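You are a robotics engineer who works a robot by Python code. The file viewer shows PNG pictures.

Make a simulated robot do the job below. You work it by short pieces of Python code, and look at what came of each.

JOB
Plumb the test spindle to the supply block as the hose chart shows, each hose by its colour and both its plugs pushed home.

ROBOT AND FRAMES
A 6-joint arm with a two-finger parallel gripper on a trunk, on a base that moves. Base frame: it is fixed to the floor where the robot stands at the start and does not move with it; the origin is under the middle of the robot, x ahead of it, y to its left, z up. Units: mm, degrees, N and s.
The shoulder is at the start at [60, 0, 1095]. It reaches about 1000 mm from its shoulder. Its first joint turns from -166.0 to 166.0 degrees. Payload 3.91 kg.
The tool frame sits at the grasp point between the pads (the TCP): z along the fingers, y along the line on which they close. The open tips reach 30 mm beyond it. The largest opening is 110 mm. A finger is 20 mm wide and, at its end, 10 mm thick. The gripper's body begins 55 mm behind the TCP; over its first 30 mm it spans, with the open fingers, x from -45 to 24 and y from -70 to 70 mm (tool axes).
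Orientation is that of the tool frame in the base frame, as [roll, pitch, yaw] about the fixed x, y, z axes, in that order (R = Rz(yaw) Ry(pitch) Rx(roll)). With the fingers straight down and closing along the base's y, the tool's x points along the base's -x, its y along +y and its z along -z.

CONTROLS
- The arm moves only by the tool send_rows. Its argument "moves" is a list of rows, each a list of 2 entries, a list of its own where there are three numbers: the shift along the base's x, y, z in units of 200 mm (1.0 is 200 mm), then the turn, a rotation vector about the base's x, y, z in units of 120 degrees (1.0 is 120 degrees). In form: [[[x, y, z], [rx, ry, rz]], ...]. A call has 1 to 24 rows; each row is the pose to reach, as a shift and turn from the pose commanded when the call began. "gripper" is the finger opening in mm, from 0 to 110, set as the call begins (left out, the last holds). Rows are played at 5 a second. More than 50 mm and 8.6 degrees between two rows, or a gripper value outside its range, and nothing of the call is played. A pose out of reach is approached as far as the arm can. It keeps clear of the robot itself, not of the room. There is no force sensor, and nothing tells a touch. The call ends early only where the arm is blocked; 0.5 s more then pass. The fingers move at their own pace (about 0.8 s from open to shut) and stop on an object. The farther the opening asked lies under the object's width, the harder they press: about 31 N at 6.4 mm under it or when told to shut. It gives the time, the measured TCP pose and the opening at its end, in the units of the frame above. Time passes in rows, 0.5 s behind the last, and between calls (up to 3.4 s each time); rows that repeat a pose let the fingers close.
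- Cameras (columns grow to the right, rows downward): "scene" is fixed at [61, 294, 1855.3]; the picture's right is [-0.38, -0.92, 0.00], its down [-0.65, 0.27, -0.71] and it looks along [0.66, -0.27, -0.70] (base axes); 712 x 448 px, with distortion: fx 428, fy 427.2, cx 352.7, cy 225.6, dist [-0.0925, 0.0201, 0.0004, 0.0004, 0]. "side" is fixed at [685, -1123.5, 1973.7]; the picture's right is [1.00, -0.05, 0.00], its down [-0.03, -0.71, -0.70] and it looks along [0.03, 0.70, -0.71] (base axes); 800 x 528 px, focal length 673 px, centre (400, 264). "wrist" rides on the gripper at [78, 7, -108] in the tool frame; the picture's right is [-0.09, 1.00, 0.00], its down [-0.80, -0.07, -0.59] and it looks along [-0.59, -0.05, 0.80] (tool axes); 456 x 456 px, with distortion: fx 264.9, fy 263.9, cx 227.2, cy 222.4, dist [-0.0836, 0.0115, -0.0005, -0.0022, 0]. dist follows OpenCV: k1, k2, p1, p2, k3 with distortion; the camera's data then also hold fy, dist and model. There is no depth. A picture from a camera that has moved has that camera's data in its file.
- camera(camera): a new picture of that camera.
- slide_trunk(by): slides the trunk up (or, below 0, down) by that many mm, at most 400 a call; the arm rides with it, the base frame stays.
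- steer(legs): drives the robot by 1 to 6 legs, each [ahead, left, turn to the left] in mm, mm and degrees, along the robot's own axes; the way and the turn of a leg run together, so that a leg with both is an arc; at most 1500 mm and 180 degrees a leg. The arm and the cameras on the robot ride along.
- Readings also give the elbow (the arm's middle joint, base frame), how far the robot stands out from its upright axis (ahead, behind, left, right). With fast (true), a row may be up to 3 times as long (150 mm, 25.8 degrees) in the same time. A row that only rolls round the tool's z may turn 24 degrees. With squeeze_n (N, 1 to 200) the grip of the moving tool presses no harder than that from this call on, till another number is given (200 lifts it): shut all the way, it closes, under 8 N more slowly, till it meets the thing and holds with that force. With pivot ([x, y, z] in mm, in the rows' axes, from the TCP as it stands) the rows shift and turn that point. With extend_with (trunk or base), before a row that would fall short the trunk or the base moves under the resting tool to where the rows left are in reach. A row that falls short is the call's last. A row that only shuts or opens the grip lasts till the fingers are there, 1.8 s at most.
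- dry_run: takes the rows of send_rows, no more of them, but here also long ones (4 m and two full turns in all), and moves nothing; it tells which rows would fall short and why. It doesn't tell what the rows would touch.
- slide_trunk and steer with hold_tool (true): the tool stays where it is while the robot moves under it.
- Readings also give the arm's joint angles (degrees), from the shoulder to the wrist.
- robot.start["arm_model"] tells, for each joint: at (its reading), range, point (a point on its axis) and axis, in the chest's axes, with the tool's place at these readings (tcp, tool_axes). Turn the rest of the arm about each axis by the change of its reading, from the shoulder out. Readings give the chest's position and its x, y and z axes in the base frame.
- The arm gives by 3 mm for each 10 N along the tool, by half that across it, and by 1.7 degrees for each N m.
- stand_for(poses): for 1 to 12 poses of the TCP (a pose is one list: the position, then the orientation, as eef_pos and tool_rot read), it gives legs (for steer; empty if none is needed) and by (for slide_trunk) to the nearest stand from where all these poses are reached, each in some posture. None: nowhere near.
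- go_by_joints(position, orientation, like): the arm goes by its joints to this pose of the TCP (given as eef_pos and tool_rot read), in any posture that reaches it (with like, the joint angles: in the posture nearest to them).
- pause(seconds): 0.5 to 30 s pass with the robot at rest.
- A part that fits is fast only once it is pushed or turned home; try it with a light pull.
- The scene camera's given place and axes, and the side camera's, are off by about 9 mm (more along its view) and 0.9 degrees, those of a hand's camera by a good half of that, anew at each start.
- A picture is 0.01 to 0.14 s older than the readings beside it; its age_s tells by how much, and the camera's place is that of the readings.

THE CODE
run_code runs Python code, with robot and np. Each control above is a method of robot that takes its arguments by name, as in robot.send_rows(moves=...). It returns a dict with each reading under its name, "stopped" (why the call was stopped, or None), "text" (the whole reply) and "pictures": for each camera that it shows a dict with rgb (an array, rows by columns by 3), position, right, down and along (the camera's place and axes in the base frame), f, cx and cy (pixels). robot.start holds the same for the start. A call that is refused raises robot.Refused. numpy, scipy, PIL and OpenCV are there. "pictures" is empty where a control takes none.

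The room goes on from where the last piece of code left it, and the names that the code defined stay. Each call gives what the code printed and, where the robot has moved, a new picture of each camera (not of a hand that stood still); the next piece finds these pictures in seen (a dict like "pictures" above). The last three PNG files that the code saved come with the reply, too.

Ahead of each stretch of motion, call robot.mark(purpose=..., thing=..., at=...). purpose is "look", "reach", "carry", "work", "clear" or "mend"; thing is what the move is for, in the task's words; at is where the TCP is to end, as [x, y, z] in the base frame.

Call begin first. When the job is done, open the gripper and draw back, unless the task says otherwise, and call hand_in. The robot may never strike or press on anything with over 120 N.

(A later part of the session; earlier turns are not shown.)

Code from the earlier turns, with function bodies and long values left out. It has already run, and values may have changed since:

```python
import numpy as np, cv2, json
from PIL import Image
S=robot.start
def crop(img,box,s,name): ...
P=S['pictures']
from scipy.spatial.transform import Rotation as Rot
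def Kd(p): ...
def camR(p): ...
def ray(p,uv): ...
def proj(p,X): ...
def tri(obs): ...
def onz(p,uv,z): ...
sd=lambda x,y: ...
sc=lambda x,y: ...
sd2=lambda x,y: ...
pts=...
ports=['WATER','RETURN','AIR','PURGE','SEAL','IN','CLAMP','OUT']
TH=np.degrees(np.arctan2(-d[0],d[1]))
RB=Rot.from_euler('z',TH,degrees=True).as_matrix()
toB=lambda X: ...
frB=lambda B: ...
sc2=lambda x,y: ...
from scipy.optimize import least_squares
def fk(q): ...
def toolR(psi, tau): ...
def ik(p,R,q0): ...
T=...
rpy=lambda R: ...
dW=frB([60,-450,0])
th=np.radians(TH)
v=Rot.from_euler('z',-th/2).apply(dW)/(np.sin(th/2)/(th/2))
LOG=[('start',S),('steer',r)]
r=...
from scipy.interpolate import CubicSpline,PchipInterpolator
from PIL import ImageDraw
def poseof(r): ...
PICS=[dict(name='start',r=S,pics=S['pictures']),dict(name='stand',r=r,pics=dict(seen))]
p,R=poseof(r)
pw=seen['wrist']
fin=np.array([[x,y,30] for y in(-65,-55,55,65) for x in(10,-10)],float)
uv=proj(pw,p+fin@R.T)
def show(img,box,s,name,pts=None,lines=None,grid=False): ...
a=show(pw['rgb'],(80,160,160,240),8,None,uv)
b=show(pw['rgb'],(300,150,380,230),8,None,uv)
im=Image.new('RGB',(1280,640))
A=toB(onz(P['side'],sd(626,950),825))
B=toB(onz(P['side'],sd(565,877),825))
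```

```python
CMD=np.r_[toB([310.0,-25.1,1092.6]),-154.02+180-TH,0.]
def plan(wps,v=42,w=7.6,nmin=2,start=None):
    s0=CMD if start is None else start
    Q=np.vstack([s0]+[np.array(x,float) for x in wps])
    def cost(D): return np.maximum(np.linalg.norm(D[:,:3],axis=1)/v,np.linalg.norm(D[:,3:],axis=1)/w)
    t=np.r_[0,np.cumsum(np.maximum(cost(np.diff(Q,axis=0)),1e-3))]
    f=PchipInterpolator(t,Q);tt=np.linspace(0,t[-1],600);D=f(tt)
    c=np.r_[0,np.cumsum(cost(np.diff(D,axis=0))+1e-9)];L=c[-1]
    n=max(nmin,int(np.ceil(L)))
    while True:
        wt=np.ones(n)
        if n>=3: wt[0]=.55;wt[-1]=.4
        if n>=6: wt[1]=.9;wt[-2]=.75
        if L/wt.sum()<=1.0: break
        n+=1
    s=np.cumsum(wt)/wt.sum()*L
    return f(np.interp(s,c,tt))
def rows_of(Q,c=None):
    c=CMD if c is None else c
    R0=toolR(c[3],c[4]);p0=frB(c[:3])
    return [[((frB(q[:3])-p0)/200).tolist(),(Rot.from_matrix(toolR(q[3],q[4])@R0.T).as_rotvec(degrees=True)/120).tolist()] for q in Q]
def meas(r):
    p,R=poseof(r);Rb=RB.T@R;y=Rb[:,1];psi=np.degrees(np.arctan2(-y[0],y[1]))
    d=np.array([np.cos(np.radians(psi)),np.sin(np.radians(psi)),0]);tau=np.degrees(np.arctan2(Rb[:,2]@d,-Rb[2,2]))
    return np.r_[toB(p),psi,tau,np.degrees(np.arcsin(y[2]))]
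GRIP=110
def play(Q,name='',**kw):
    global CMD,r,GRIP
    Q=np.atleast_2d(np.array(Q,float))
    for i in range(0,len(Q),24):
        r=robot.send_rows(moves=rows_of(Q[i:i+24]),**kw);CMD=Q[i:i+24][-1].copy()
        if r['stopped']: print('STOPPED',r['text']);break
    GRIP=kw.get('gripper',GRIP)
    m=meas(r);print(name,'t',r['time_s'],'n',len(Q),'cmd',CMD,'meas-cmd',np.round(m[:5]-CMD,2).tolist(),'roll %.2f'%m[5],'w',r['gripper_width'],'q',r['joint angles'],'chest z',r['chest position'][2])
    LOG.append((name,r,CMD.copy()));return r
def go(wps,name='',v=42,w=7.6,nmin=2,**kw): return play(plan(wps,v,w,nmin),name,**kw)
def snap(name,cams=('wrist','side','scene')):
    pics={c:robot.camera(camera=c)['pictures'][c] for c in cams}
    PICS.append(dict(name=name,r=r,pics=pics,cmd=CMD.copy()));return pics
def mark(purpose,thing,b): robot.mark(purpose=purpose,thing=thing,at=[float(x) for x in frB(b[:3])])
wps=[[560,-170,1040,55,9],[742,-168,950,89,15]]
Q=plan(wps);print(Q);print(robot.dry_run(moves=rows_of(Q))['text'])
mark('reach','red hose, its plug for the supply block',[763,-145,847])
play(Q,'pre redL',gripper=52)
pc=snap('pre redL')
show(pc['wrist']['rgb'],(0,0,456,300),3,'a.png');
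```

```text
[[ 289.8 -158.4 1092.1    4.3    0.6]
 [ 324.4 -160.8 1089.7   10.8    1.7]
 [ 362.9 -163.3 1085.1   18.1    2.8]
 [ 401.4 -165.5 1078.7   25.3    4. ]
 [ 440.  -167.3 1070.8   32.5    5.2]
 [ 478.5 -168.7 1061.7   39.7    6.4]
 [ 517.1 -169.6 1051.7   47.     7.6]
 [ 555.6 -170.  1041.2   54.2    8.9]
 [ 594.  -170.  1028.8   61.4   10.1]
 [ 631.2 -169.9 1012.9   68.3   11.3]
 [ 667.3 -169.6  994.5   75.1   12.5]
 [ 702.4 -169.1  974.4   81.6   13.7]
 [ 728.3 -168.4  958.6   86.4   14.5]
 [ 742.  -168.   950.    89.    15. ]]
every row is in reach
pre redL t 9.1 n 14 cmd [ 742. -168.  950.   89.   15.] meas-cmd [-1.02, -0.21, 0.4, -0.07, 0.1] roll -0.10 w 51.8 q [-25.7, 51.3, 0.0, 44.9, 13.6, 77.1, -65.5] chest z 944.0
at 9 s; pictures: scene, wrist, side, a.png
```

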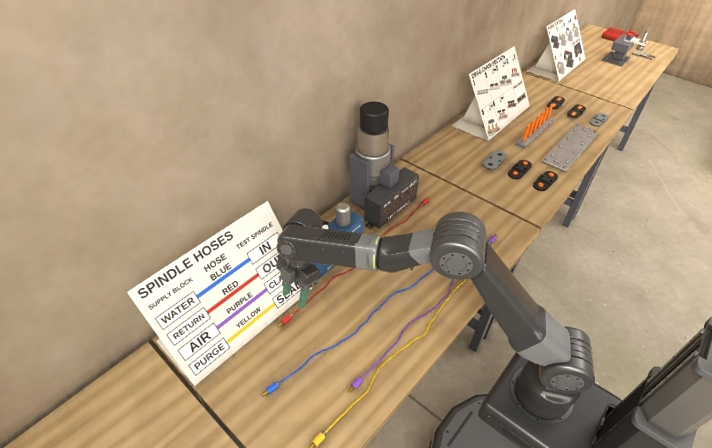

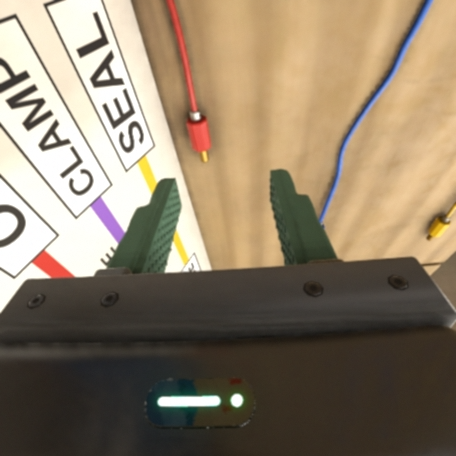

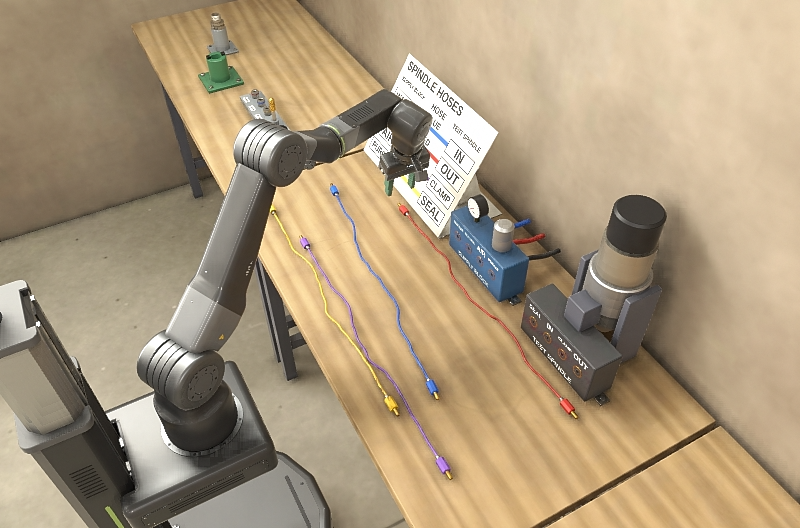

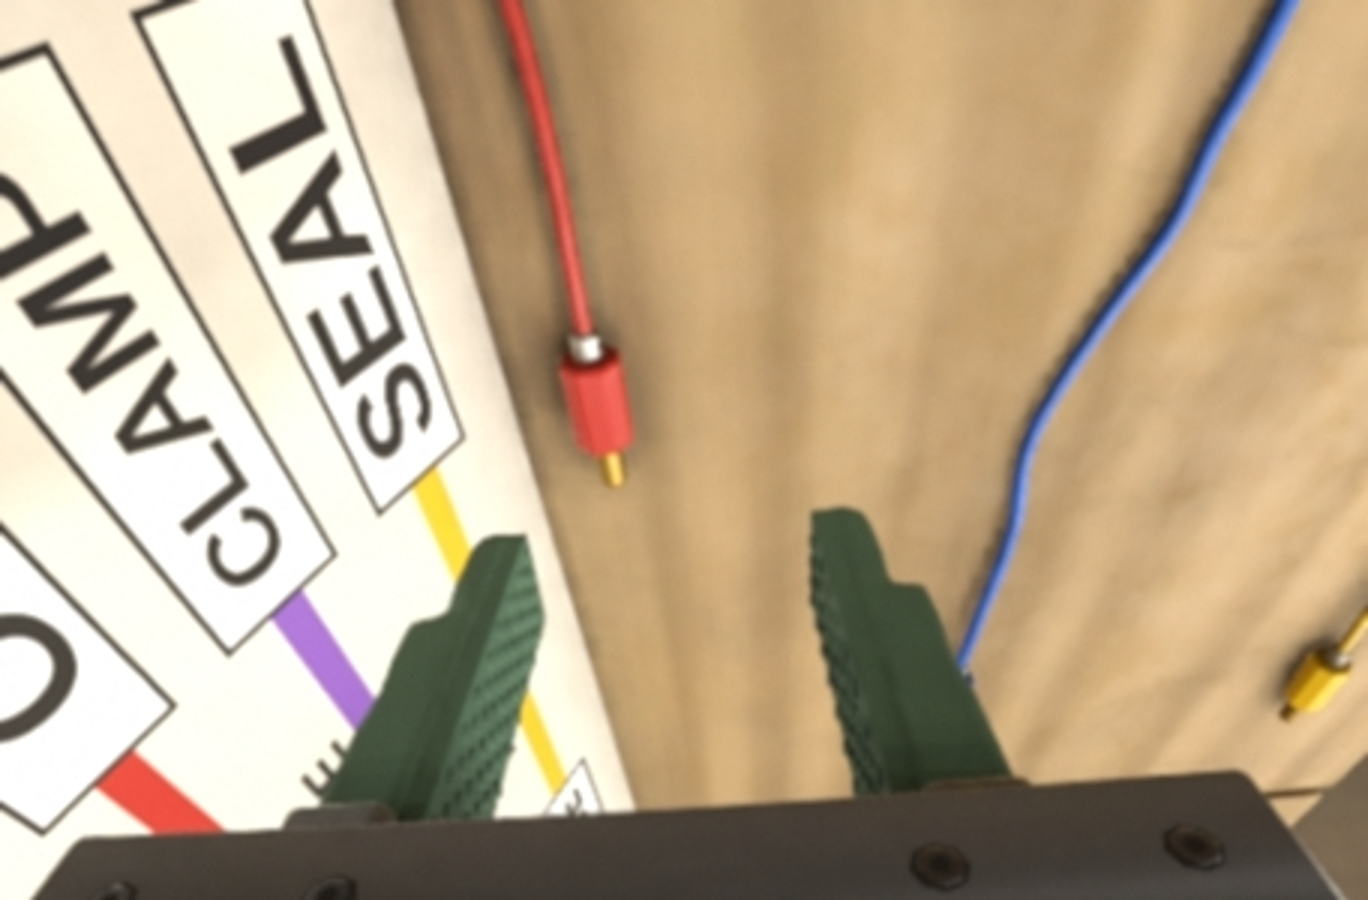

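```python
def tile(ims,name,cols=None):
    cols=cols or len(ims);w=max(i.width for i in ims);h=max(i.height for i in ims)
    o=Image.new('RGB',(w*cols,h*((len(ims)+cols-1)//cols)))
    for k,i in enumerate(ims): o.paste(i,(k%cols*w,k//cols*h))
    o.save(name)
w0,w1,w2=[PICS[i]['pics']['wrist']['rgb'] for i in range(3)]
tile([show(w0,(140,160,260,260),5,None),show(w1,(200,180,320,280),5,None),show(w2,(160,90,260,190),5,None),show(PICS[2]['pics']['side']['rgb'],(370,150,490,250),5,None)],'a.png',2)
tile([show(PICS[2]['pics']['scene']['rgb'],(250,255,330,335),8,None),show(PICS[1]['pics']['scene']['rgb'],(250,255,330,335),8,None)],'b.png')
tile([show(PICS[1]['pics']['scene']['rgb'],(410,368,490,448),8,None),show(PICS[1]['pics']['side']['rgb'],(170,160,250,240),8,None)],'c.png')
```

```text
at 9 s; pictures: a.png, b.png, c.png
```

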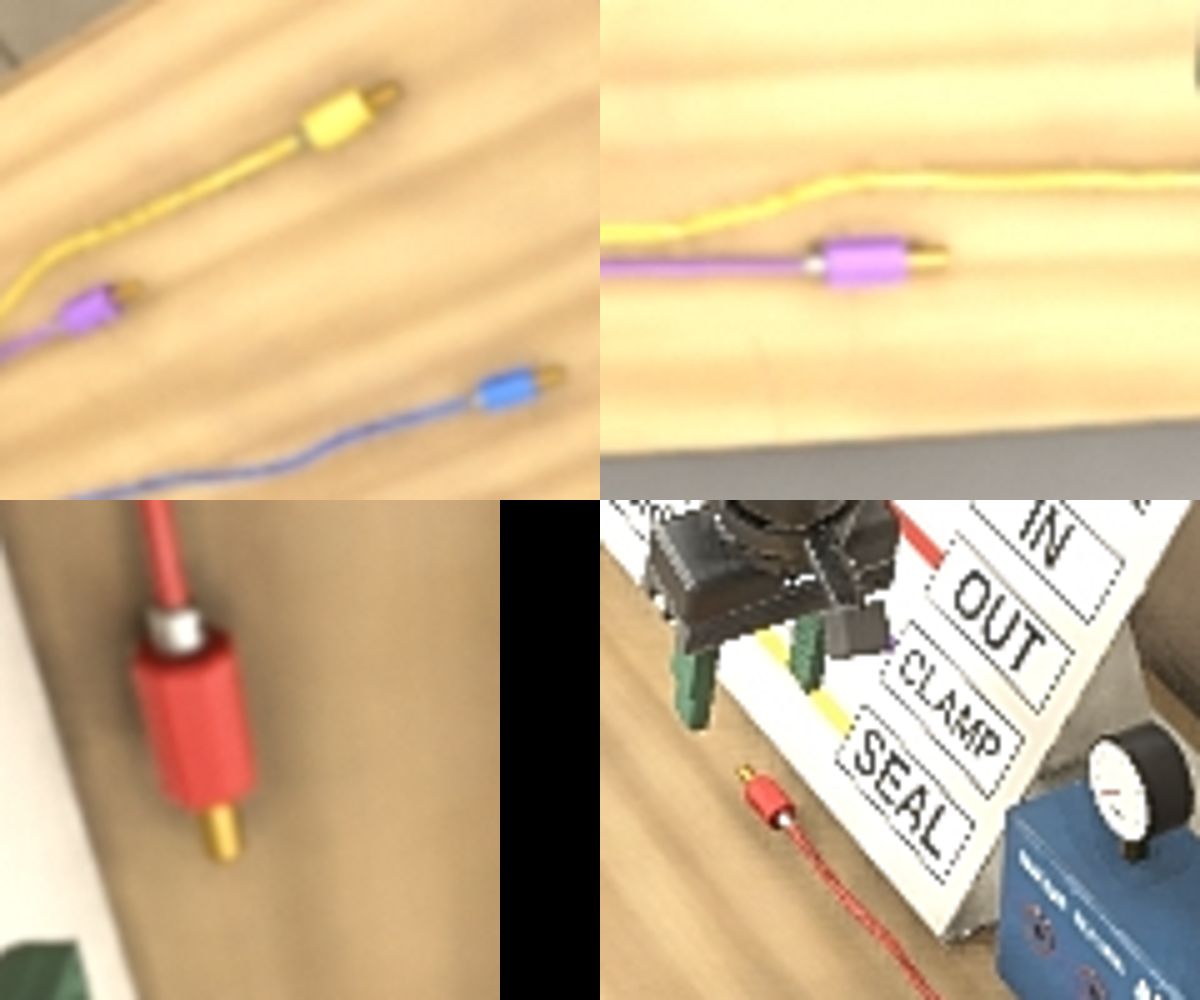

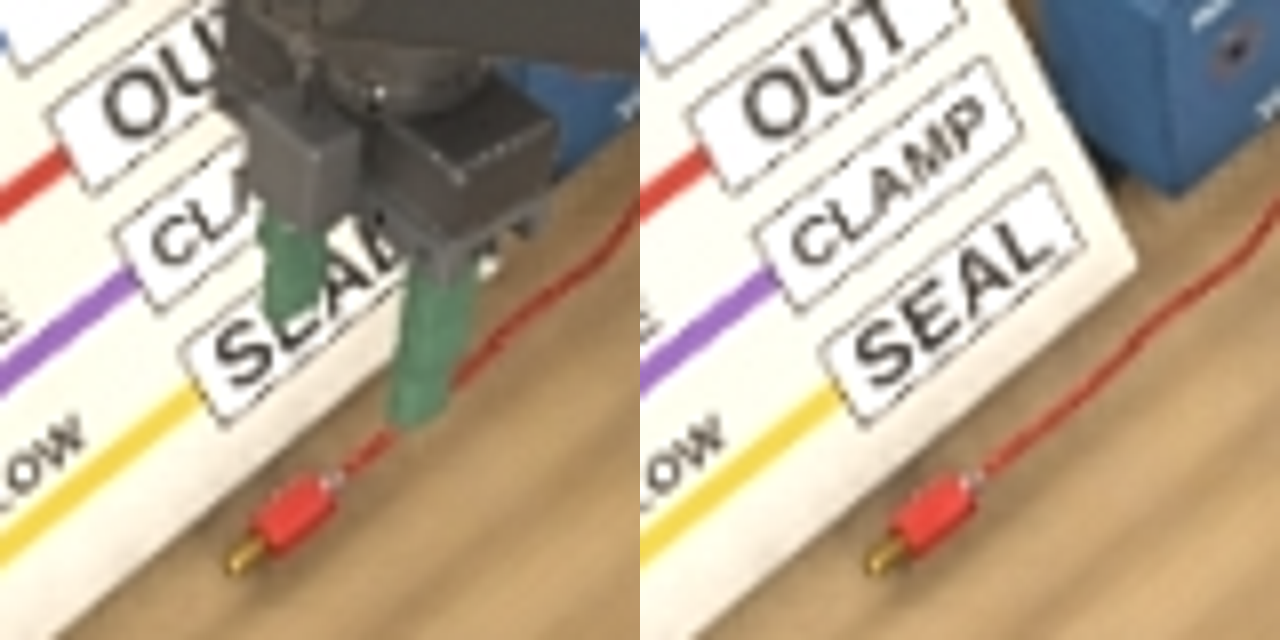

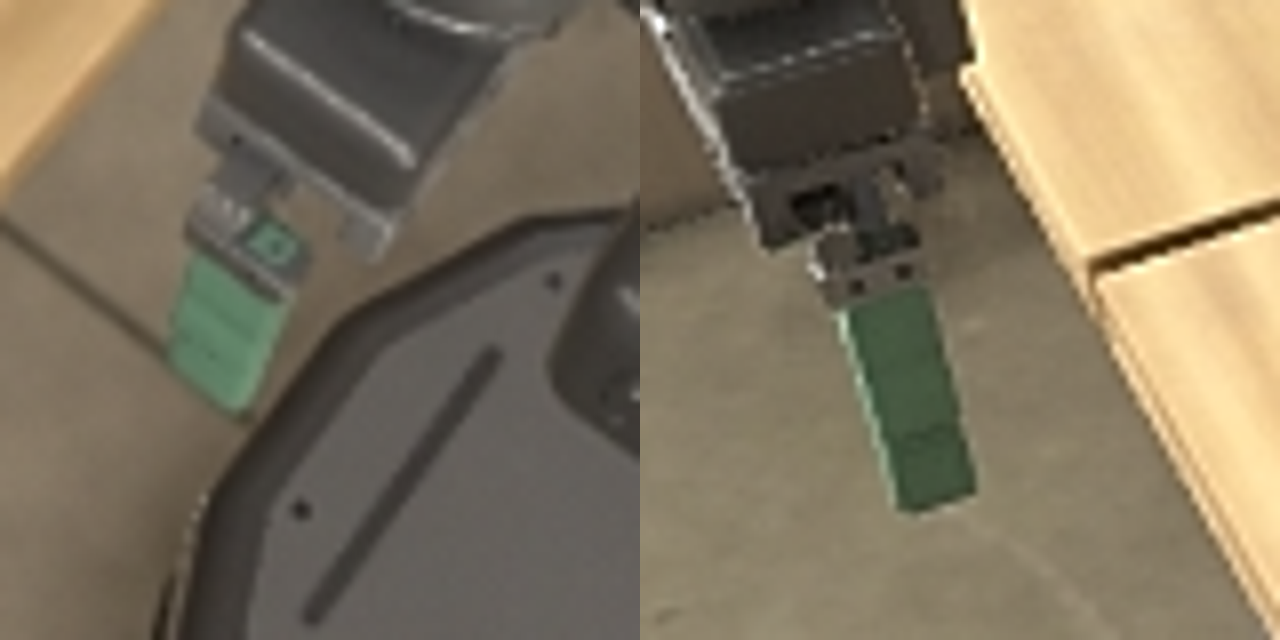

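```python
def px(x0,y0,s,ox=0,oy=0): return lambda x,y:(x0+(x-ox+.5)/s-.5,y0+(y-oy+.5)/s-.5)
OBS=[];TOBS=[]
for k,(a,b) in pts.items():
    if k in ports or k in('redR','blueR','purR','yelR'): OBS+=[('side',k,a,.6),('scene',k,b,.6)]
OBS+=[('side','blueL',sd2(283,90),.6),('side','purL',sd2(194,246),.6),('side','yelL',sd2(93,143),.6),('scene','purL',px(230,330,6)(762,317),.6)]
f=px(140,160,5);OBS+=[(0,'yelL',f(335,120),.6),(0,'purL',f(91,308),.6),(0,'blueL',f(507,389),.6),(1,'purL',px(200,180,5,600)(865,263),.6)]
f=px(160,90,5,0,500);OBS+=[(2,'redL',f(196,725),1),(2,'redLtip',f(227,851),1)]
f=px(0,0,3)
for k,u in dict(Sbl=(464,437),Stl=(380,513),Str=(135,13),Cbl=(335,554),Ctl=(230,654),Cbr=(47,45),Obl=(174,705),Otl=(42,833),yelL=(1316,683)).items(): OBS.append((2,k,f(*u),.6))
for X,u in [((10,-25.9,30),(526,534)),((-10,-25.9,30),(545,612)),((10,25.9,30),(812,512)),((-10,25.9,30),(810,592))]: TOBS.append((2,'wrist',X,f(*u),1.))
for X,u in [((10,-55,30),(125.9,181.9)),((-10,-55,30),(134.9,209.1)),((10,55,30),(322.3,166.3)),((-10,55,30),(319.2,195.2))]: TOBS.append((1,'wrist',X,u,.8))
f=px(250,255,8,640)
for k,u in dict(Sbl=(862,428),Stl=(817,354),Str=(1044,173),Cbl=(797,311),Ctl=(754,237),Cbr=(1023,130),Obl=(733,194),Otl=(686,117),redL=(932,515),redLtip=(873,569)).items(): OBS.append(('scene',k,f(*u),.5))
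f=px(370,150,5,600,500)
for k,u in dict(Sbl=(838,755),Stl=(865,705),Str=(976,827),Cbl=(880,672),Ctl=(908,621),Cbr=(995,800),Obl=(926,588),Otl=(953,535),redL=(768,796),redLtip=(742,770)).items(): OBS.append(('side',k,f(*u),.5))
TOBS+=[(2,'side',(10,31,30),f(697,728),1.),(2,'side',(10,-31,30),f(812,692),1.),(1,'side',(0,-65,30),px(170,160,8,640)(937,503),.7),(1,'scene',(0,65,30),px(410,368,8)(203,387),1.),(2,'scene',(0,36,30),px(250,255,8)(422,424),1.5)]
PLANE=['redL','redR','blueL','blueR','purL','purR','yelL','yelR','redLtip']
def nominal_mount():
    ts=[];Rs=[]
    for pc in PICS:
        p,R=poseof(pc['r']);w=pc['pics']['wrist'];ts.append((w['position']-p)@R);Rs.append(R.T@camR(w))
    return (np.sum(ts,0)+8*np.array([78,7,-108]))/(len(ts)+8),Rot.from_matrix(Rs).mean().as_matrix()
def picpose(i):
    pc=PICS[i];p,R=poseof(pc['r']);w=pc['pics']['wrist'];t0,R0=nominal_mount()
    R2=camR(w)@R0.T;Rm=Rot.from_matrix([R,R2]).mean().as_matrix();return (p+w['position']-Rm@t0)/2,Rm
def mk(base,pos,R):
    d={k:v for k,v in base.items() if k!='rgb'};d.update(position=pos,right=R[:,0],down=R[:,1],along=R[:,2]);return d
rv=lambda v:Rot.from_rotvec(np.radians(v)).as_matrix()
def fastproj(base,pos,R,X):
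    c=(np.atleast_2d(X)-pos)@R;x=c[:,0]/c[:,2];y=c[:,1]/c[:,2];k=base.get('dist',np.zeros(5));r2=x*x+y*y;g=1+k[0]*r2+k[1]*r2*r2
    return np.c_[base['f']*(x*g+2*k[2]*x*y+k[3]*(r2+2*x*x))+base['cx'],base.get('fy',base['f'])*(y*g+k[2]*(r2+2*y*y)+2*k[3]*x*y)+base['cy']]
CAL={};XW={}
def BA(extra=None,verbose=True):
    global CAL
    t0,R0=nominal_mount();used=sorted({o[0] for o in OBS if not isinstance(o[0],str)}|{o[0] for o in TOBS});pp={i:picpose(i) for i in used}
    names=sorted({o[1] for o in OBS});ni={k:i for i,k in enumerate(names)}
    X0=[]
    for k in names:
        ob=[((P[o[0]] if isinstance(o[0],str) else PICS[o[0]]['pics']['wrist']),o[2]) for o in OBS if o[1]==k]
        X0.append(XW[k] if k in XW else tri(ob)[0])
    n0=19;n1=n0+6*len(used);Rf={c:camR(P[c]) for c in('side','scene')}
    def unpack(x):
        C={'wrist':(t0+R0@x[0:3],R0@rv(x[3:6]))}
        for j,c in enumerate(('side','scene')): C[c]=(P[c]['position']+Rf[c]@x[6+6*j:9+6*j],Rf[c]@rv(x[9+6*j:12+6*j]))
        Tp={i:(pp[i][0]+x[n0+6*j:n0+6*j+3],pp[i][1]@rv(x[n0+6*j+3:n0+6*j+6])) for j,i in enumerate(used)}
        return C,Tp,x[n1:].reshape(-1,3)
    keys=list({o[0] for o in OBS});G={c:(np.array([ni[o[1]] for o in OBS if o[0]==c]),np.array([o[2] for o in OBS if o[0]==c]),np.array([o[3] for o in OBS if o[0]==c])[:,None]) for c in keys}
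    def res(x):
        C,Tp,X=unpack(x);out=[]
        for c in keys:
            ii,uv,sg=G[c]
            if isinstance(c,str): e=fastproj(P[c],*C[c],X[ii])
            else: p,R=Tp[c];e=fastproj(P['wrist'],p+R@C['wrist'][0],R@C['wrist'][1],X[ii])
            out.append(((e-uv)/sg).ravel())
        for i,c,Xt,uv,sg in TOBS:
            p,R=Tp[i];Xt=np.array(Xt,float)
            out.append(((fastproj(P[c],*C[c],Xt if c=='wrist' else p+R@Xt)-uv)/sg).ravel())
        out.append(x[:18]/np.r_[2.5,2.5,5,.4,.4,.4,[5,5,9,.6,.6,.6]*2]);out.append((x[n0:n1].reshape(-1,6)/[.55,.55,.55,.07,.07,.07]).ravel())
        out.append(np.array([(X[ni[k],2]-x[18])/.4 for k in PLANE if k in ni]))
        pz=np.array([toB(X[ni[k]]) for k in ports]);out.append((pz[:,2]-pz[:,2].mean())/.2)
        if extra: out.append(extra(X,ni))
        return np.concatenate(out)
    x0=np.r_[np.zeros(n1),np.ravel(X0)];x0[18]=825
    s=least_squares(res,x0,loss='soft_l1',f_scale=2.,x_scale='jac');C,Tp,X=unpack(s.x);sg=np.sqrt(np.diag(np.linalg.pinv(s.jac.T@s.jac)))
    CAL=dict(C=C,Tp=Tp,zp=s.x[18]);XW.update({k:X[ni[k]] for k in names})
    print('rms %.2f'%np.sqrt(np.mean(s.fun**2)),'wrist',np.round(s.x[:6],2).tolist(),'+-',np.round(sg[:6],2).tolist(),'\nside',s.x[6:12],'scene',s.x[12:18],'plug z %.1f +- %.1f'%(s.x[18],sg[18]))
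    if verbose:
        for k in names:
            if k in ports or k in PLANE: print(k,toB(XW[k]),sg[n1+3*ni[k]:n1+3*ni[k]+3])
    return s
def wcam(i=-1):
    i=i%len(PICS);p,R=CAL['Tp'].get(i) or picpose(i);t,Rc=CAL['C']['wrist'];return mk(P['wrist'],p+R@t,R@Rc)
def tcam(): return mk(P['wrist'],*CAL['C']['wrist'])
def fcam(c): return mk(P[c],*CAL['C'][c])
s=BA();print(CAL['C']['wrist'][0]);print({k:toB(XW[k]) for k in('Sbl','Stl','Otl')})
f=px(0,0,3)
for u in [(400,0),(520,420),(635,805)]: print('chart foot',toB(onz(wcam(2),f(*u),CAL['zp']-8)))
```

```text
rms 0.59 wrist [2.16, 0.35, 6.14, -0.03, -0.04, -0.21] +- [0.45, 0.54, 0.62, 0.17, 0.13, 0.18] 
side [-0.7 -1.6  9.5 -0.1 -0.3  0.4] scene [ 3.3 -0.5  2.3 -0.1  0.1  0.2] plug z 827.7 +- 1.3
AIR [ 804.5 -430.8  876.9] [1.7 1.9 1.5]
CLAMP [ 803.  -731.1  876.9] [2.3 2.1 1.5]
IN [ 803.1 -683.5  877. ] [2.2 2.1 1.5]
OUT [ 802.9 -779.6  876.9] [2.4 2.2 1.5]
PURGE [ 804.  -478.8  876.9] [1.8 1.9 1.5]
RETURN [ 804.2 -382.6  876.9] [1.7 1.8 1.5]
SEAL [ 802.7 -634.7  877. ] [2.1 2.  1.5]
WATER [ 804.1 -334.7  876.9] [1.6 1.8 1.5]
blueL [640.8  23.1 827.7] [1.6 1.7 1.3]
blueR [ 553.  -645.6  827.7] [1.9 2.  1.3]
purL [ 492.7 -128.   827.7] [1.1 1.1 1.3]
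purR [ 484.3 -799.9  827.7] [2.2 2.2 1.3]
redL [ 765.  -137.6  827.7] [0.9 1.2 1.3]
redLtip [ 764.  -109.9  827.6] [0.9 1.3 1.3]
redR [ 763.7 -811.8  827.7] [2.5 2.2 1.3]
yelL [466.5  33.8 827.9] [1.4 1.1 1.3]
yelR [ 461.6 -640.   827.7] [1.8 2.  1.3]
[  73.7    8.8 -103.2]
{'Sbl': array([ 801.9, -140.9,  842. ]), 'Stl': array([ 820. , -139.9,  870.2]), 'Otl': array([ 869.9, -141.8,  961. ])}
chart foot [ 790.2 -237.3  819.7]
chart foot [ 791.  -130.2  819.7]
chart foot [791.9 114.2 819.7]
at 9 s; pictures: none, as the robot has not moved
```

```python
TAU=13.
go([[755,-153,905,89,14],[758,-147,880,89,TAU]],'near redL',v=30,gripper=40)
pc=snap('near redL')
show(pc['wrist']['rgb'],(0,0,456,300),3,'a.png');
show(pc['wrist']['rgb'],(160,110,280,230),8,'b.png',proj(wcam(),[XW['redL'],XW['redLtip']]));
```

```text
near redL t 10.3 n 4 cmd [ 758. -147.  880.   89.   13.] meas-cmd [0.09, -0.36, 0.2, 0.1, 0.2] roll 0.19 w 39.6 q [-27.0, 58.5, 0.0, 42.6, 12.2, 73.0, -64.8] chest z 944.1
at 10 s; pictures: scene, wrist, side, a.png, b.png
```

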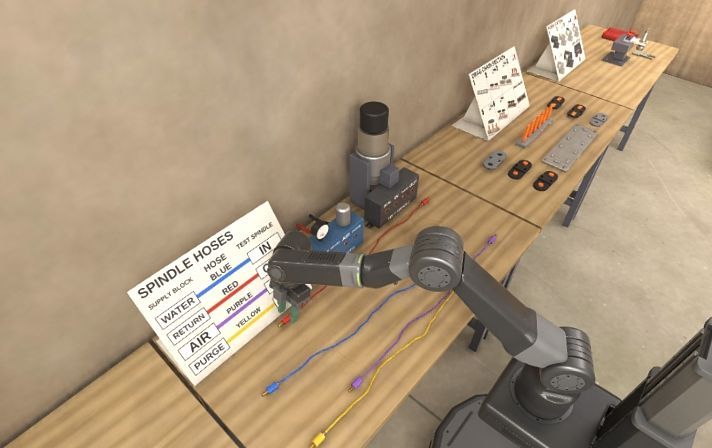

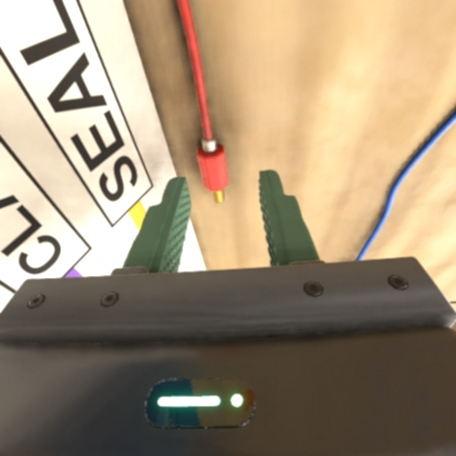

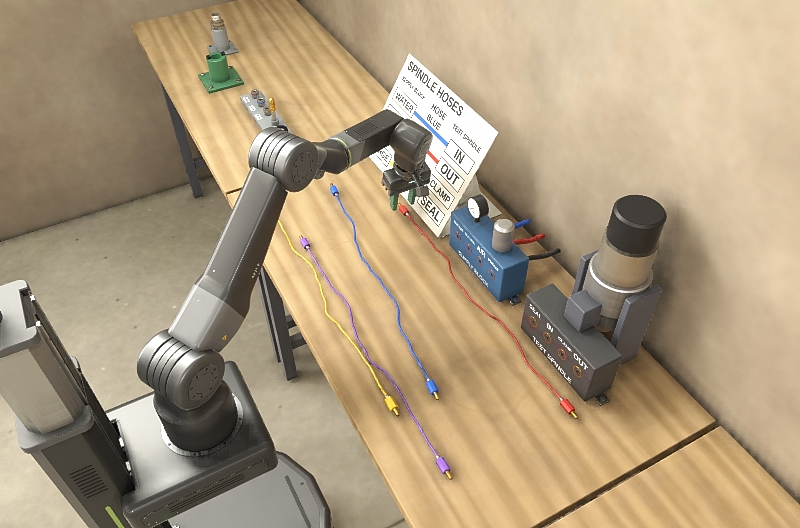

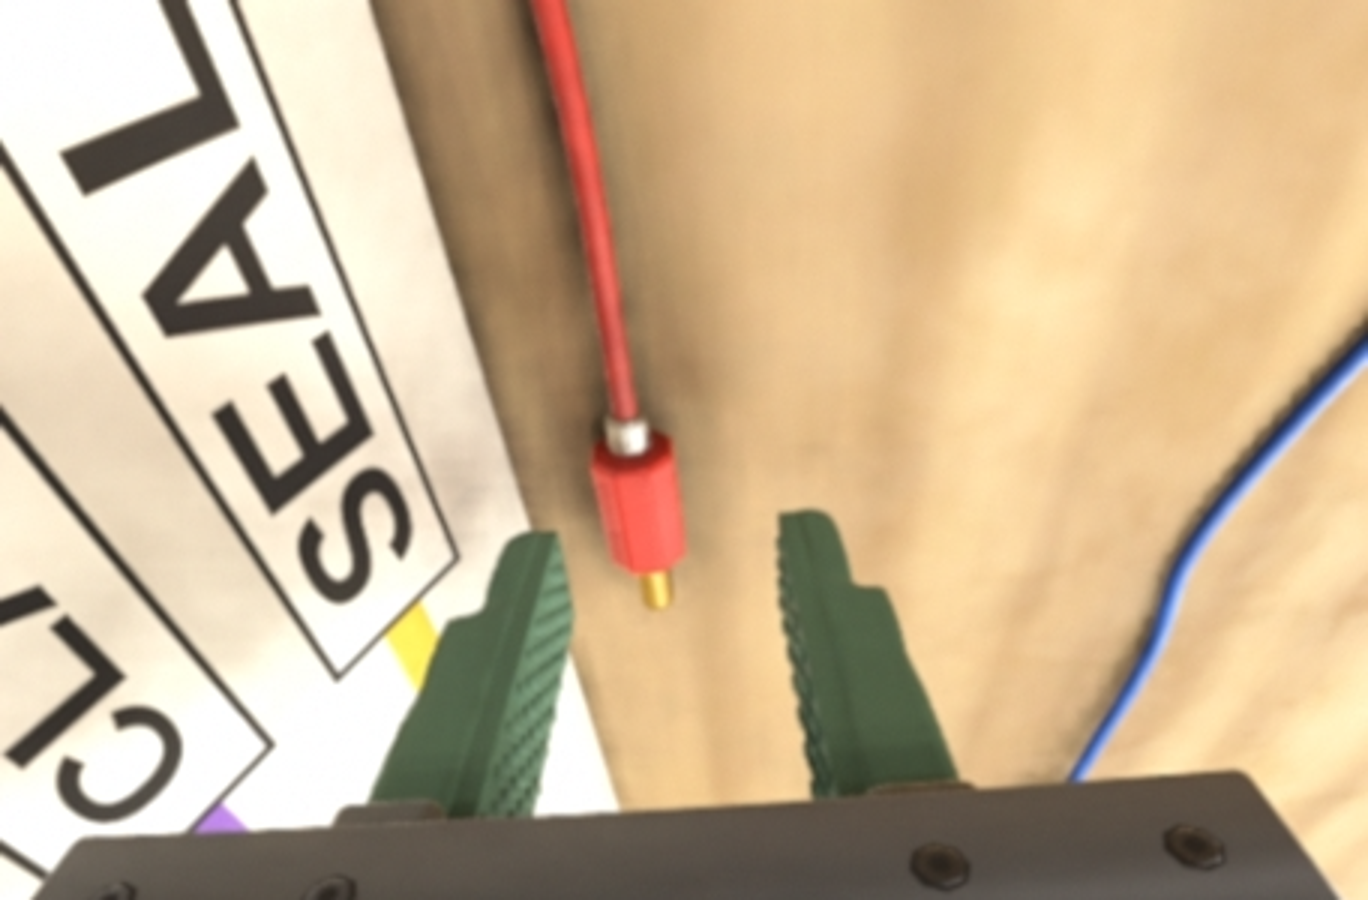

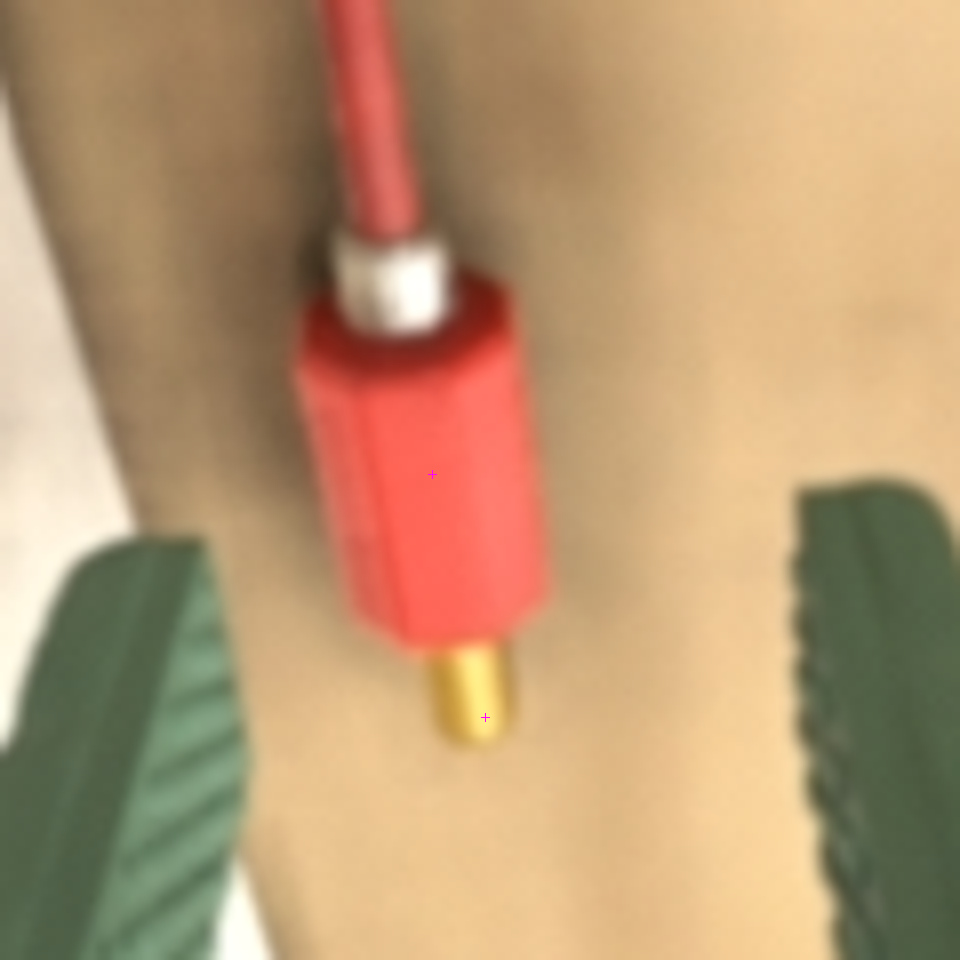

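```python
f=px(0,0,3)
for k,u in dict(Sbl=(458,557),Stl=(338,678),Cbl=(271,745),L1=(62,153),L2=(83,196),L3=(238,126),A1=(142,296),A2=(166,338),E1=(213,413),E2=(273,513)).items(): OBS.append((3,k,f(*u),.5))
for k,u in dict(L1=(231,152),L2=(245,173),L3=(326,133),A1=(271,236),A2=(281,264),E1=(309,316),E2=(343,387)).items(): OBS.append((2,k,f(*u),.5))
g=px(160,110,8)
OBS+=[(3,'redL',g(427,458),.7),(3,'redLtip',g(477,718),.7)]
TOBS+=[(3,'wrist',(10,-19.9,30),g(208,537),.8),(3,'wrist',(10,19.9,30),g(797,488),.8)]
s=BA(verbose=False);print(toB(XW['redL']),toB(XW['redLtip']))
zp=CAL['zp'];c=wcam(3)
for nm,u,dz in [('rear top L',(357,385),8.3),('rear top R',(452,377),8.3),('front top L',(410,648),8.3),('front top R',(497,640),8.3),('sideL rear',(298,365),3.4),('sideR rear',(522,343),3.4),('sideL fr',(354,612),3.4),('sideR fr',(550,598),3.4),('pin L',(432,690),0),('pin R',(517,685),0),('tip top',(482,750),3)]:
    print(nm,toB(onz(c,g(*u),zp+dz)))
for u in [(372,0),(530,530),(620,805)]: print('chart foot',toB(onz(c,f(*u),zp-8.3)))
```

```text
rms 0.61 wrist [2.2, 0.2, 6.19, -0.04, -0.04, -0.2] +- [0.42, 0.48, 0.6, 0.16, 0.12, 0.17] 
side [-0.9 -1.9  9.6 -0.2 -0.3  0.3] scene [ 3.8 -0.3  2.9 -0.1  0.1  0.1] plug z 827.0 +- 1.1
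[ 765.1 -138.4  827. ] [ 764.6 -109.6  826.9]
rear top L [ 768.2 -152.7  835.3]
rear top R [ 761.3 -152.6  835.3]
front top L [ 768.2 -126.6  835.3]
front top R [ 761.  -126.6  835.3]
sideL rear [ 773.  -151.5  830.4]
sideR rear [ 756.2 -151.6  830.4]
sideL fr [ 773.  -126.7  830.4]
sideR fr [ 756.6 -126.3  830.4]
pin L [ 768.3 -113.8  827. ]
pin R [ 760.7 -113.5  827. ]
tip top [ 764.4 -108.7  830. ]
chart foot [ 791.9 -228.7  818.7]
chart foot [ 792.7 -127.7  818.7]
chart foot [791.8  -2.2 818.7]
at 10 s; pictures: none, as the robot has not moved
```

```python
go([[759.5,-147.8,852.7,90,TAU]],'down redL',v=16,nmin=3)
pc=snap('open redL',('wrist',))
play([CMD],'shut',gripper=0)
pc2=snap('held redL')
tile([show(pc['wrist']['rgb'],(170,130,280,240),6,None),show(pc2['wrist']['rgb'],(170,130,280,240),6,None)],'a.png')
```

```text
down redL t 11.2 n 3 cmd [ 759.5 -147.8  852.7   90.    13. ] meas-cmd [-0.62, -1.61, 1.3, -0.4, 0.0] roll 0.19 w 39.6 q [-26.8, 60.2, 0.0, 43.4, 12.4, 70.7, -66.1] chest z 944.0
shut t 12.2 n 1 cmd [ 759.5 -147.8  852.7   90.    13. ] meas-cmd [-1.11, -1.93, 1.2, 0.13, 0.0] roll 0.29 w 15.5 q [-26.8, 60.2, 0.0, 43.4, 12.4, 70.9, -66.6] chest z 944.0
at 12 s; pictures: scene, wrist, side, a.png
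```

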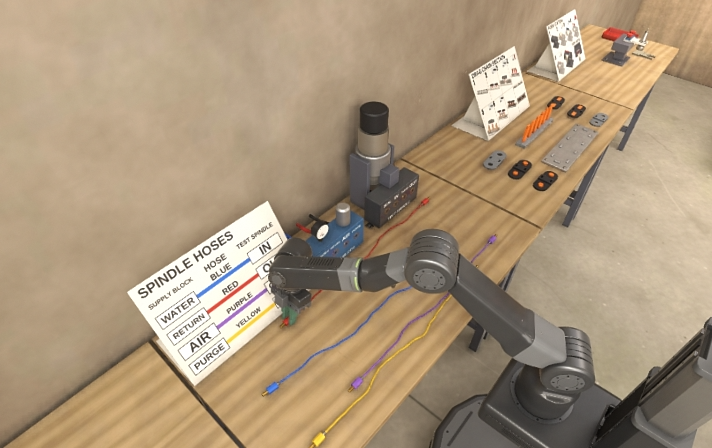

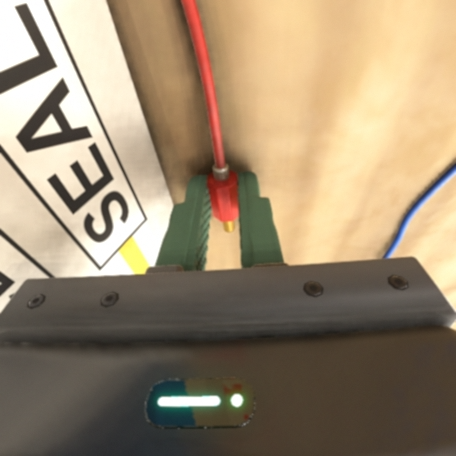

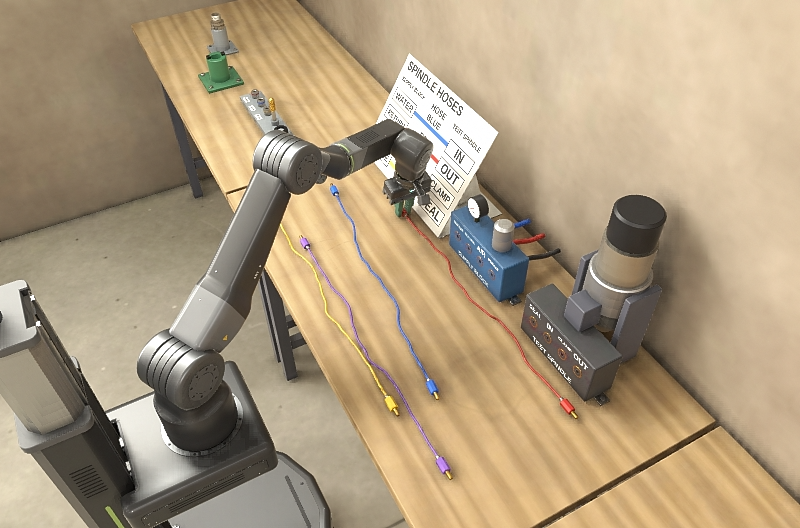

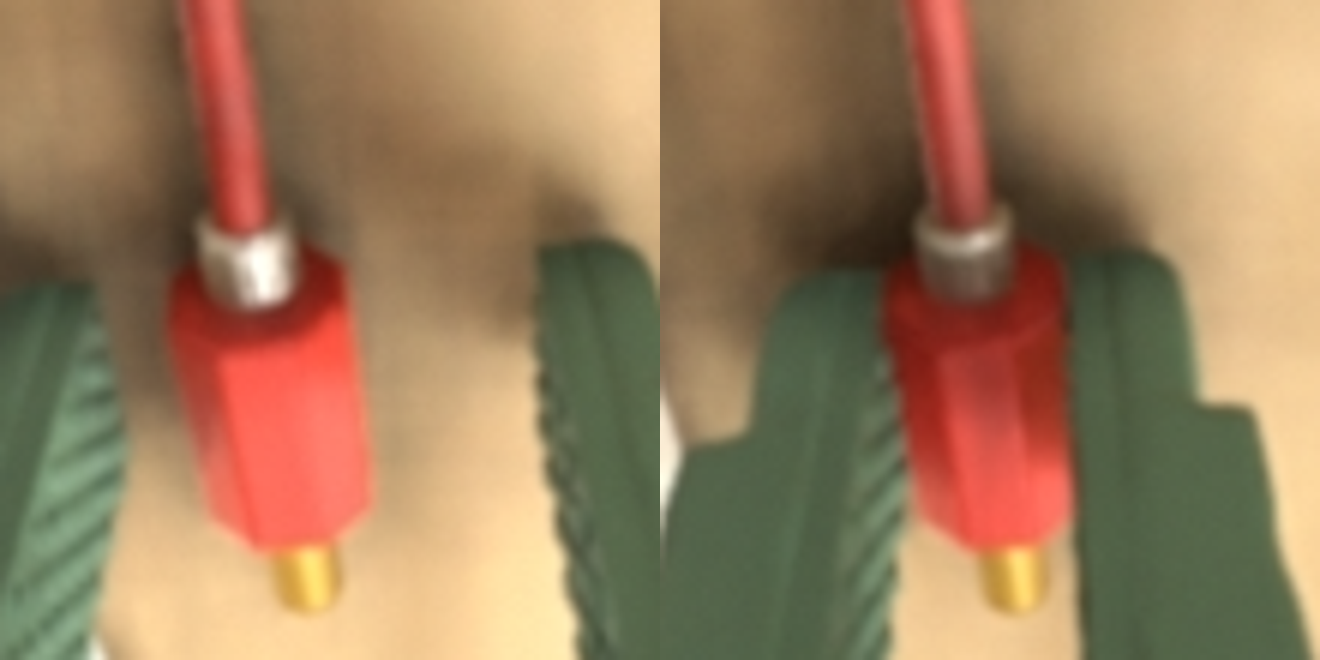

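```python
g=px(170,130,6);g2=px(170,130,6,660)
OBS+=[(4,'redLtip',g(308,590),.7)]
i=len(PICS)-1;c=wcam(i);p,R=picpose(i)
for nm,u,dz in [('tip',(1014,590),0),('ftL',(968,551),8),('ftR',(1040,547),8),('rtL',(940,352),8),('rtR',(1012,345),8)]:
    X=onz(c,g2(*u),zp+dz);print(nm,toB(X),(X-p)@R)
mark('carry','red hose plug to RETURN on the supply block',[750,-382.6,902])
go([[750,-155,885,88,TAU],[722,-225,935,55,TAU],[718,-320,940,15,TAU]],'carry redL',v=38)
pc=snap('way RETURN')
show(pc['wrist']['rgb'],(0,0,456,300),3,'a.png',proj(wcam(),[XW[k] for k in ports[:5]]));
```

```text
tip [ 758.6 -109.5  827. ] [-32.3  -0.   35. ]
ftL [ 762.1 -125.8  835. ] [-18.2  -3.4  23.5]
ftR [ 755.  -125.7  835. ] [-18.4   3.7  23.6]
rtL [ 761.8 -152.3  835. ] [ 7.5 -3.1 17.5]
rtR [ 755.6 -152.5  835. ] [ 7.7  3.1 17.5]
carry redL t 15.0 n 12 cmd [ 718. -320.  940.   15.   13.] meas-cmd [-0.4, -1.38, 1.0, 0.06, -0.1] roll 0.00 w 15.5 q [-18.3, 39.8, 0.0, 69.5, -0.9, 57.7, 4.0] chest z 944.0
at 15 s; pictures: scene, wrist, side, a.png
```

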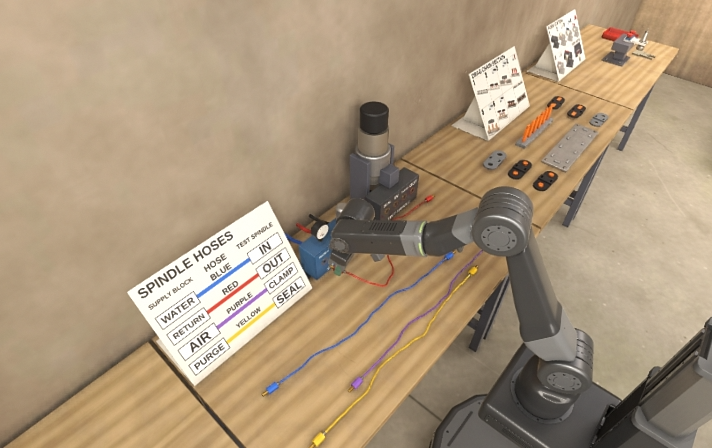

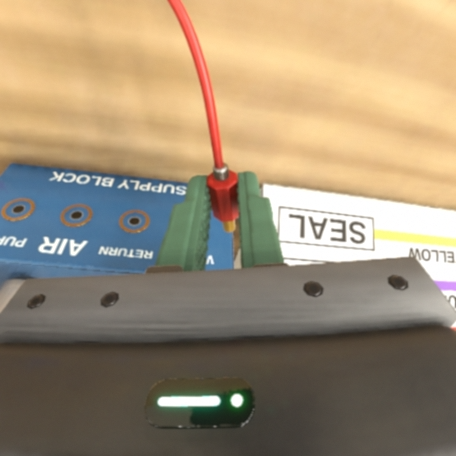

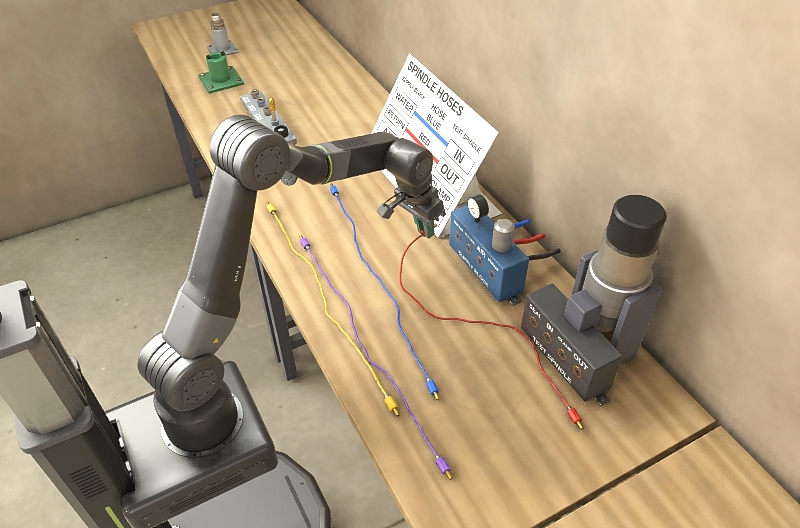

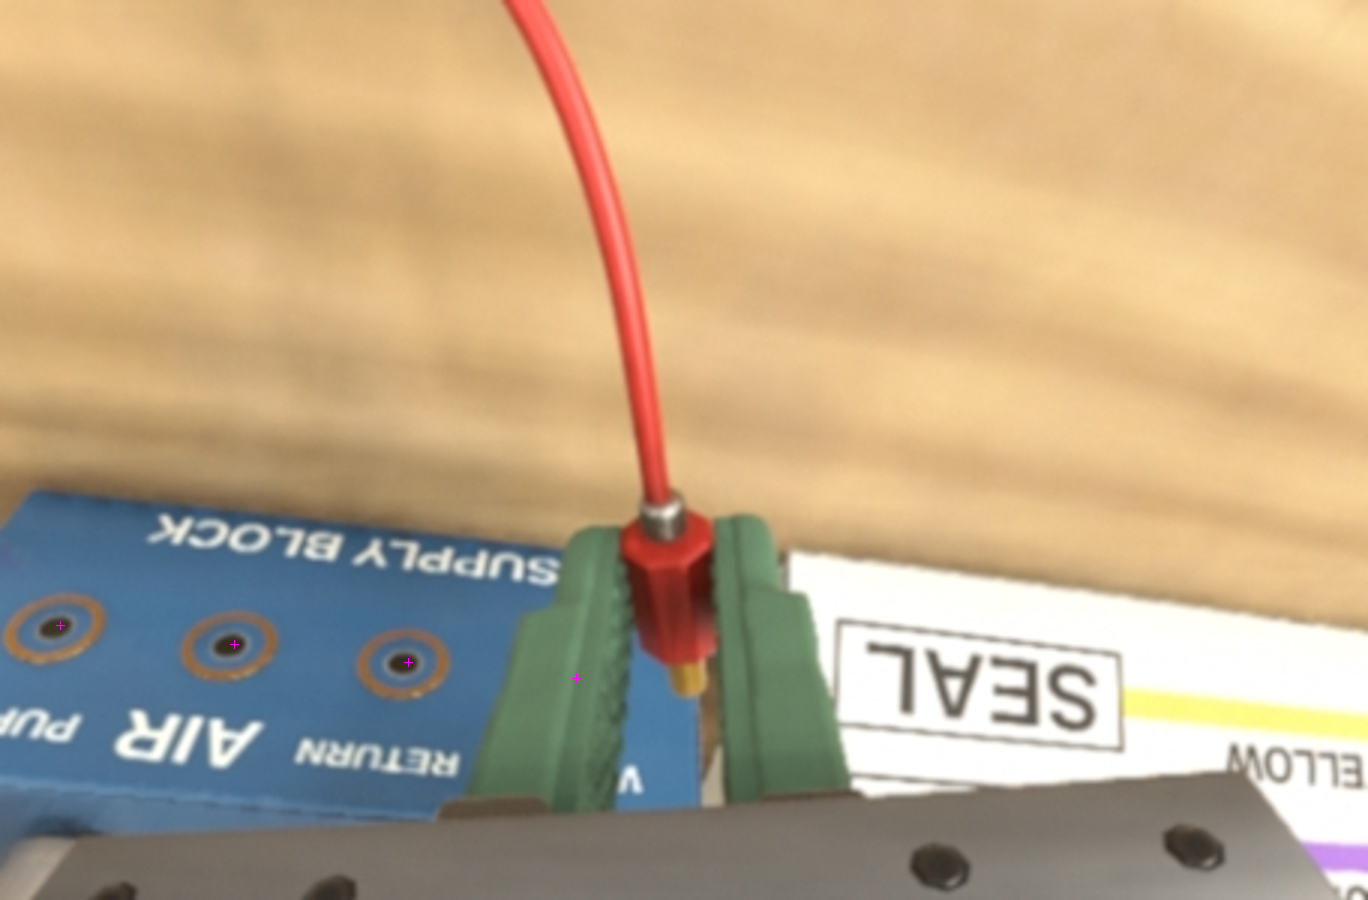

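```python
from scipy.ndimage import map_coordinates,gaussian_filter
from scipy.optimize import minimize
def sample(img,c,Xb):
    uv=fastproj(c,c['position'],camR(c),frB(Xb.reshape(-1,3)))
    return np.stack([map_coordinates(img[...,k].astype(float),[uv[:,1],uv[:,0]],order=3,mode='nearest') for k in range(3)],-1).reshape(Xb.shape)
def rect(i,B,h=18,st=.1):
    g=np.arange(-h,h+1e-6,st);yy,zz=np.meshgrid(-g,-g)
    return sample(PICS[i]['pics']['wrist']['rgb'],wcam(i),np.stack([np.full_like(yy,B[0]),B[1]+yy,B[2]+zz],-1)),g
def findport(i,k,B=None):
    B=toB(XW[k]) if B is None else B
    im,g=rect(i,B);o=gaussian_filter(im[...,0]-im[...,2],2);l=gaussian_filter(im.sum(-1),2);an=np.linspace(0,2*np.pi,90,endpoint=False)
    def at(m,cx,cy,rr): return map_coordinates(m,[(cy+rr*np.sin(an)-g[0])/.1,(cx+rr*np.cos(an)-g[0])/.1],order=1).mean()
    best=max(((at(o,x,y,11),x,y) for x in np.arange(-4,4.1,1) for y in np.arange(-4,4.1,1)))
    s1=minimize(lambda v:-at(o,*v),[best[1]+.01,best[2]+.01,11],method='Nelder-Mead',options=dict(initial_simplex=np.array([best[1],best[2],11])+np.vstack([np.zeros(3),.5*np.eye(3)]))).x
    s2=minimize(lambda v:at(l,*v,3.)-at(l,*v,5.),s1[:2],method='Nelder-Mead',options=dict(initial_simplex=s1[:2]+np.vstack([np.zeros(2),.5*np.eye(2)]))).x
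    I=Image.fromarray(np.clip(im,0,255).astype('uint8'));d=ImageDraw.Draw(I)
    for (x,y),rr in((s1[:2],s1[2]),(s2,4)): d.ellipse([(x-rr-g[0])/.1,(y-rr-g[0])/.1,(x+rr-g[0])/.1,(y+rr-g[0])/.1],outline=(0,255,0))
    print(k,'ring',np.round(s1,2).tolist(),'hole',np.round(s2,2).tolist())
    return proj(wcam(i),frB(B+[0,-s1[0],-s1[1]]))[0],I
i=len(PICS)-1;ims=[]
for k in('RETURN','AIR','PURGE'):
    uv,I=findport(i,k);ims.append(I);OBS.append((i,k,tuple(uv),.3))
tile(ims,'a.png')
for k,u in dict(Sbl=(1120,655),Stl=(1122,748),Str=(835,722),L1=(905,709),L2=(915,710),L3=(917,648)).items():
    print(k,u,(proj(wcam(i),XW[k])[0]+.5)*3-.5)
for k,u in dict(Sbl=(1120,655),Stl=(1122,748),Str=(835,722)).items(): OBS.append((i,k,f(*u),.5))
s=BA()
```

```text
RETURN ring [1.39, -0.35, 11.11] hole [1.35, -0.57]
AIR ring [1.46, -0.19, 11.07] hole [1.39, -0.34]
PURGE ring [1.35, -0.63, 11.07] hole [1.15, -0.75]
Sbl (1120, 655) [1122.1  654.4]
Stl (1122, 748) [1125.2  748.9]
Str (835, 722) [835.8 719.2]
L1 (905, 709) [905.7 712.9]
L2 (915, 710) [920.5 718.5]
L3 (917, 648) [919.  649.2]
rms 0.59 wrist [2.19, -0.06, 5.72, -0.02, -0.03, -0.19] +- [0.4, 0.46, 0.55, 0.15, 0.12, 0.13] 
side [-1.2 -1.5  8.4 -0.2 -0.3  0.4] scene [ 3.6  0.2  2.3 -0.1  0.1  0.2] plug z 827.2 +- 1.0
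AIR [ 804.  -431.5  877.1] [1.2 0.7 1. ]
CLAMP [ 802.8 -731.8  877.1] [2.  1.8 1. ]
IN [ 802.9 -684.1  877.1] [1.9 1.7 1. ]
OUT [ 802.7 -780.3  877.1] [2.1 1.8 1. ]
PURGE [ 804.  -479.6  877.1] [1.3 0.8 1. ]
RETURN [ 803.9 -383.5  877.1] [1.  0.7 1. ]
SEAL [ 802.5 -635.3  877.1] [1.8 1.7 1. ]
WATER [ 804.  -335.2  877.1] [1.5 1.6 1. ]
blueL [640.9  23.3 827.2] [1.5 1.6 1. ]
blueR [ 552.9 -645.9  827.2] [1.7 1.8 1. ]
purL [ 492.7 -127.9  827.2] [1.1 1.  1. ]
purR [ 484.  -800.4  827.2] [1.9 2.  1. ]
redL [ 765.1 -138.9  827.2] [0.6 0.9 1. ]
redLtip [ 764.5 -110.2  827.1] [0.5 0.9 1. ]
redR [ 763.7 -812.4  827.2] [2.1 1.9 1. ]
yelL [466.3  34.1 827.4] [1.4 1.  1. ]
yelR [ 461.3 -640.3  827.2] [1.6 1.8 1. ]
at 15 s; pictures: a.png
```

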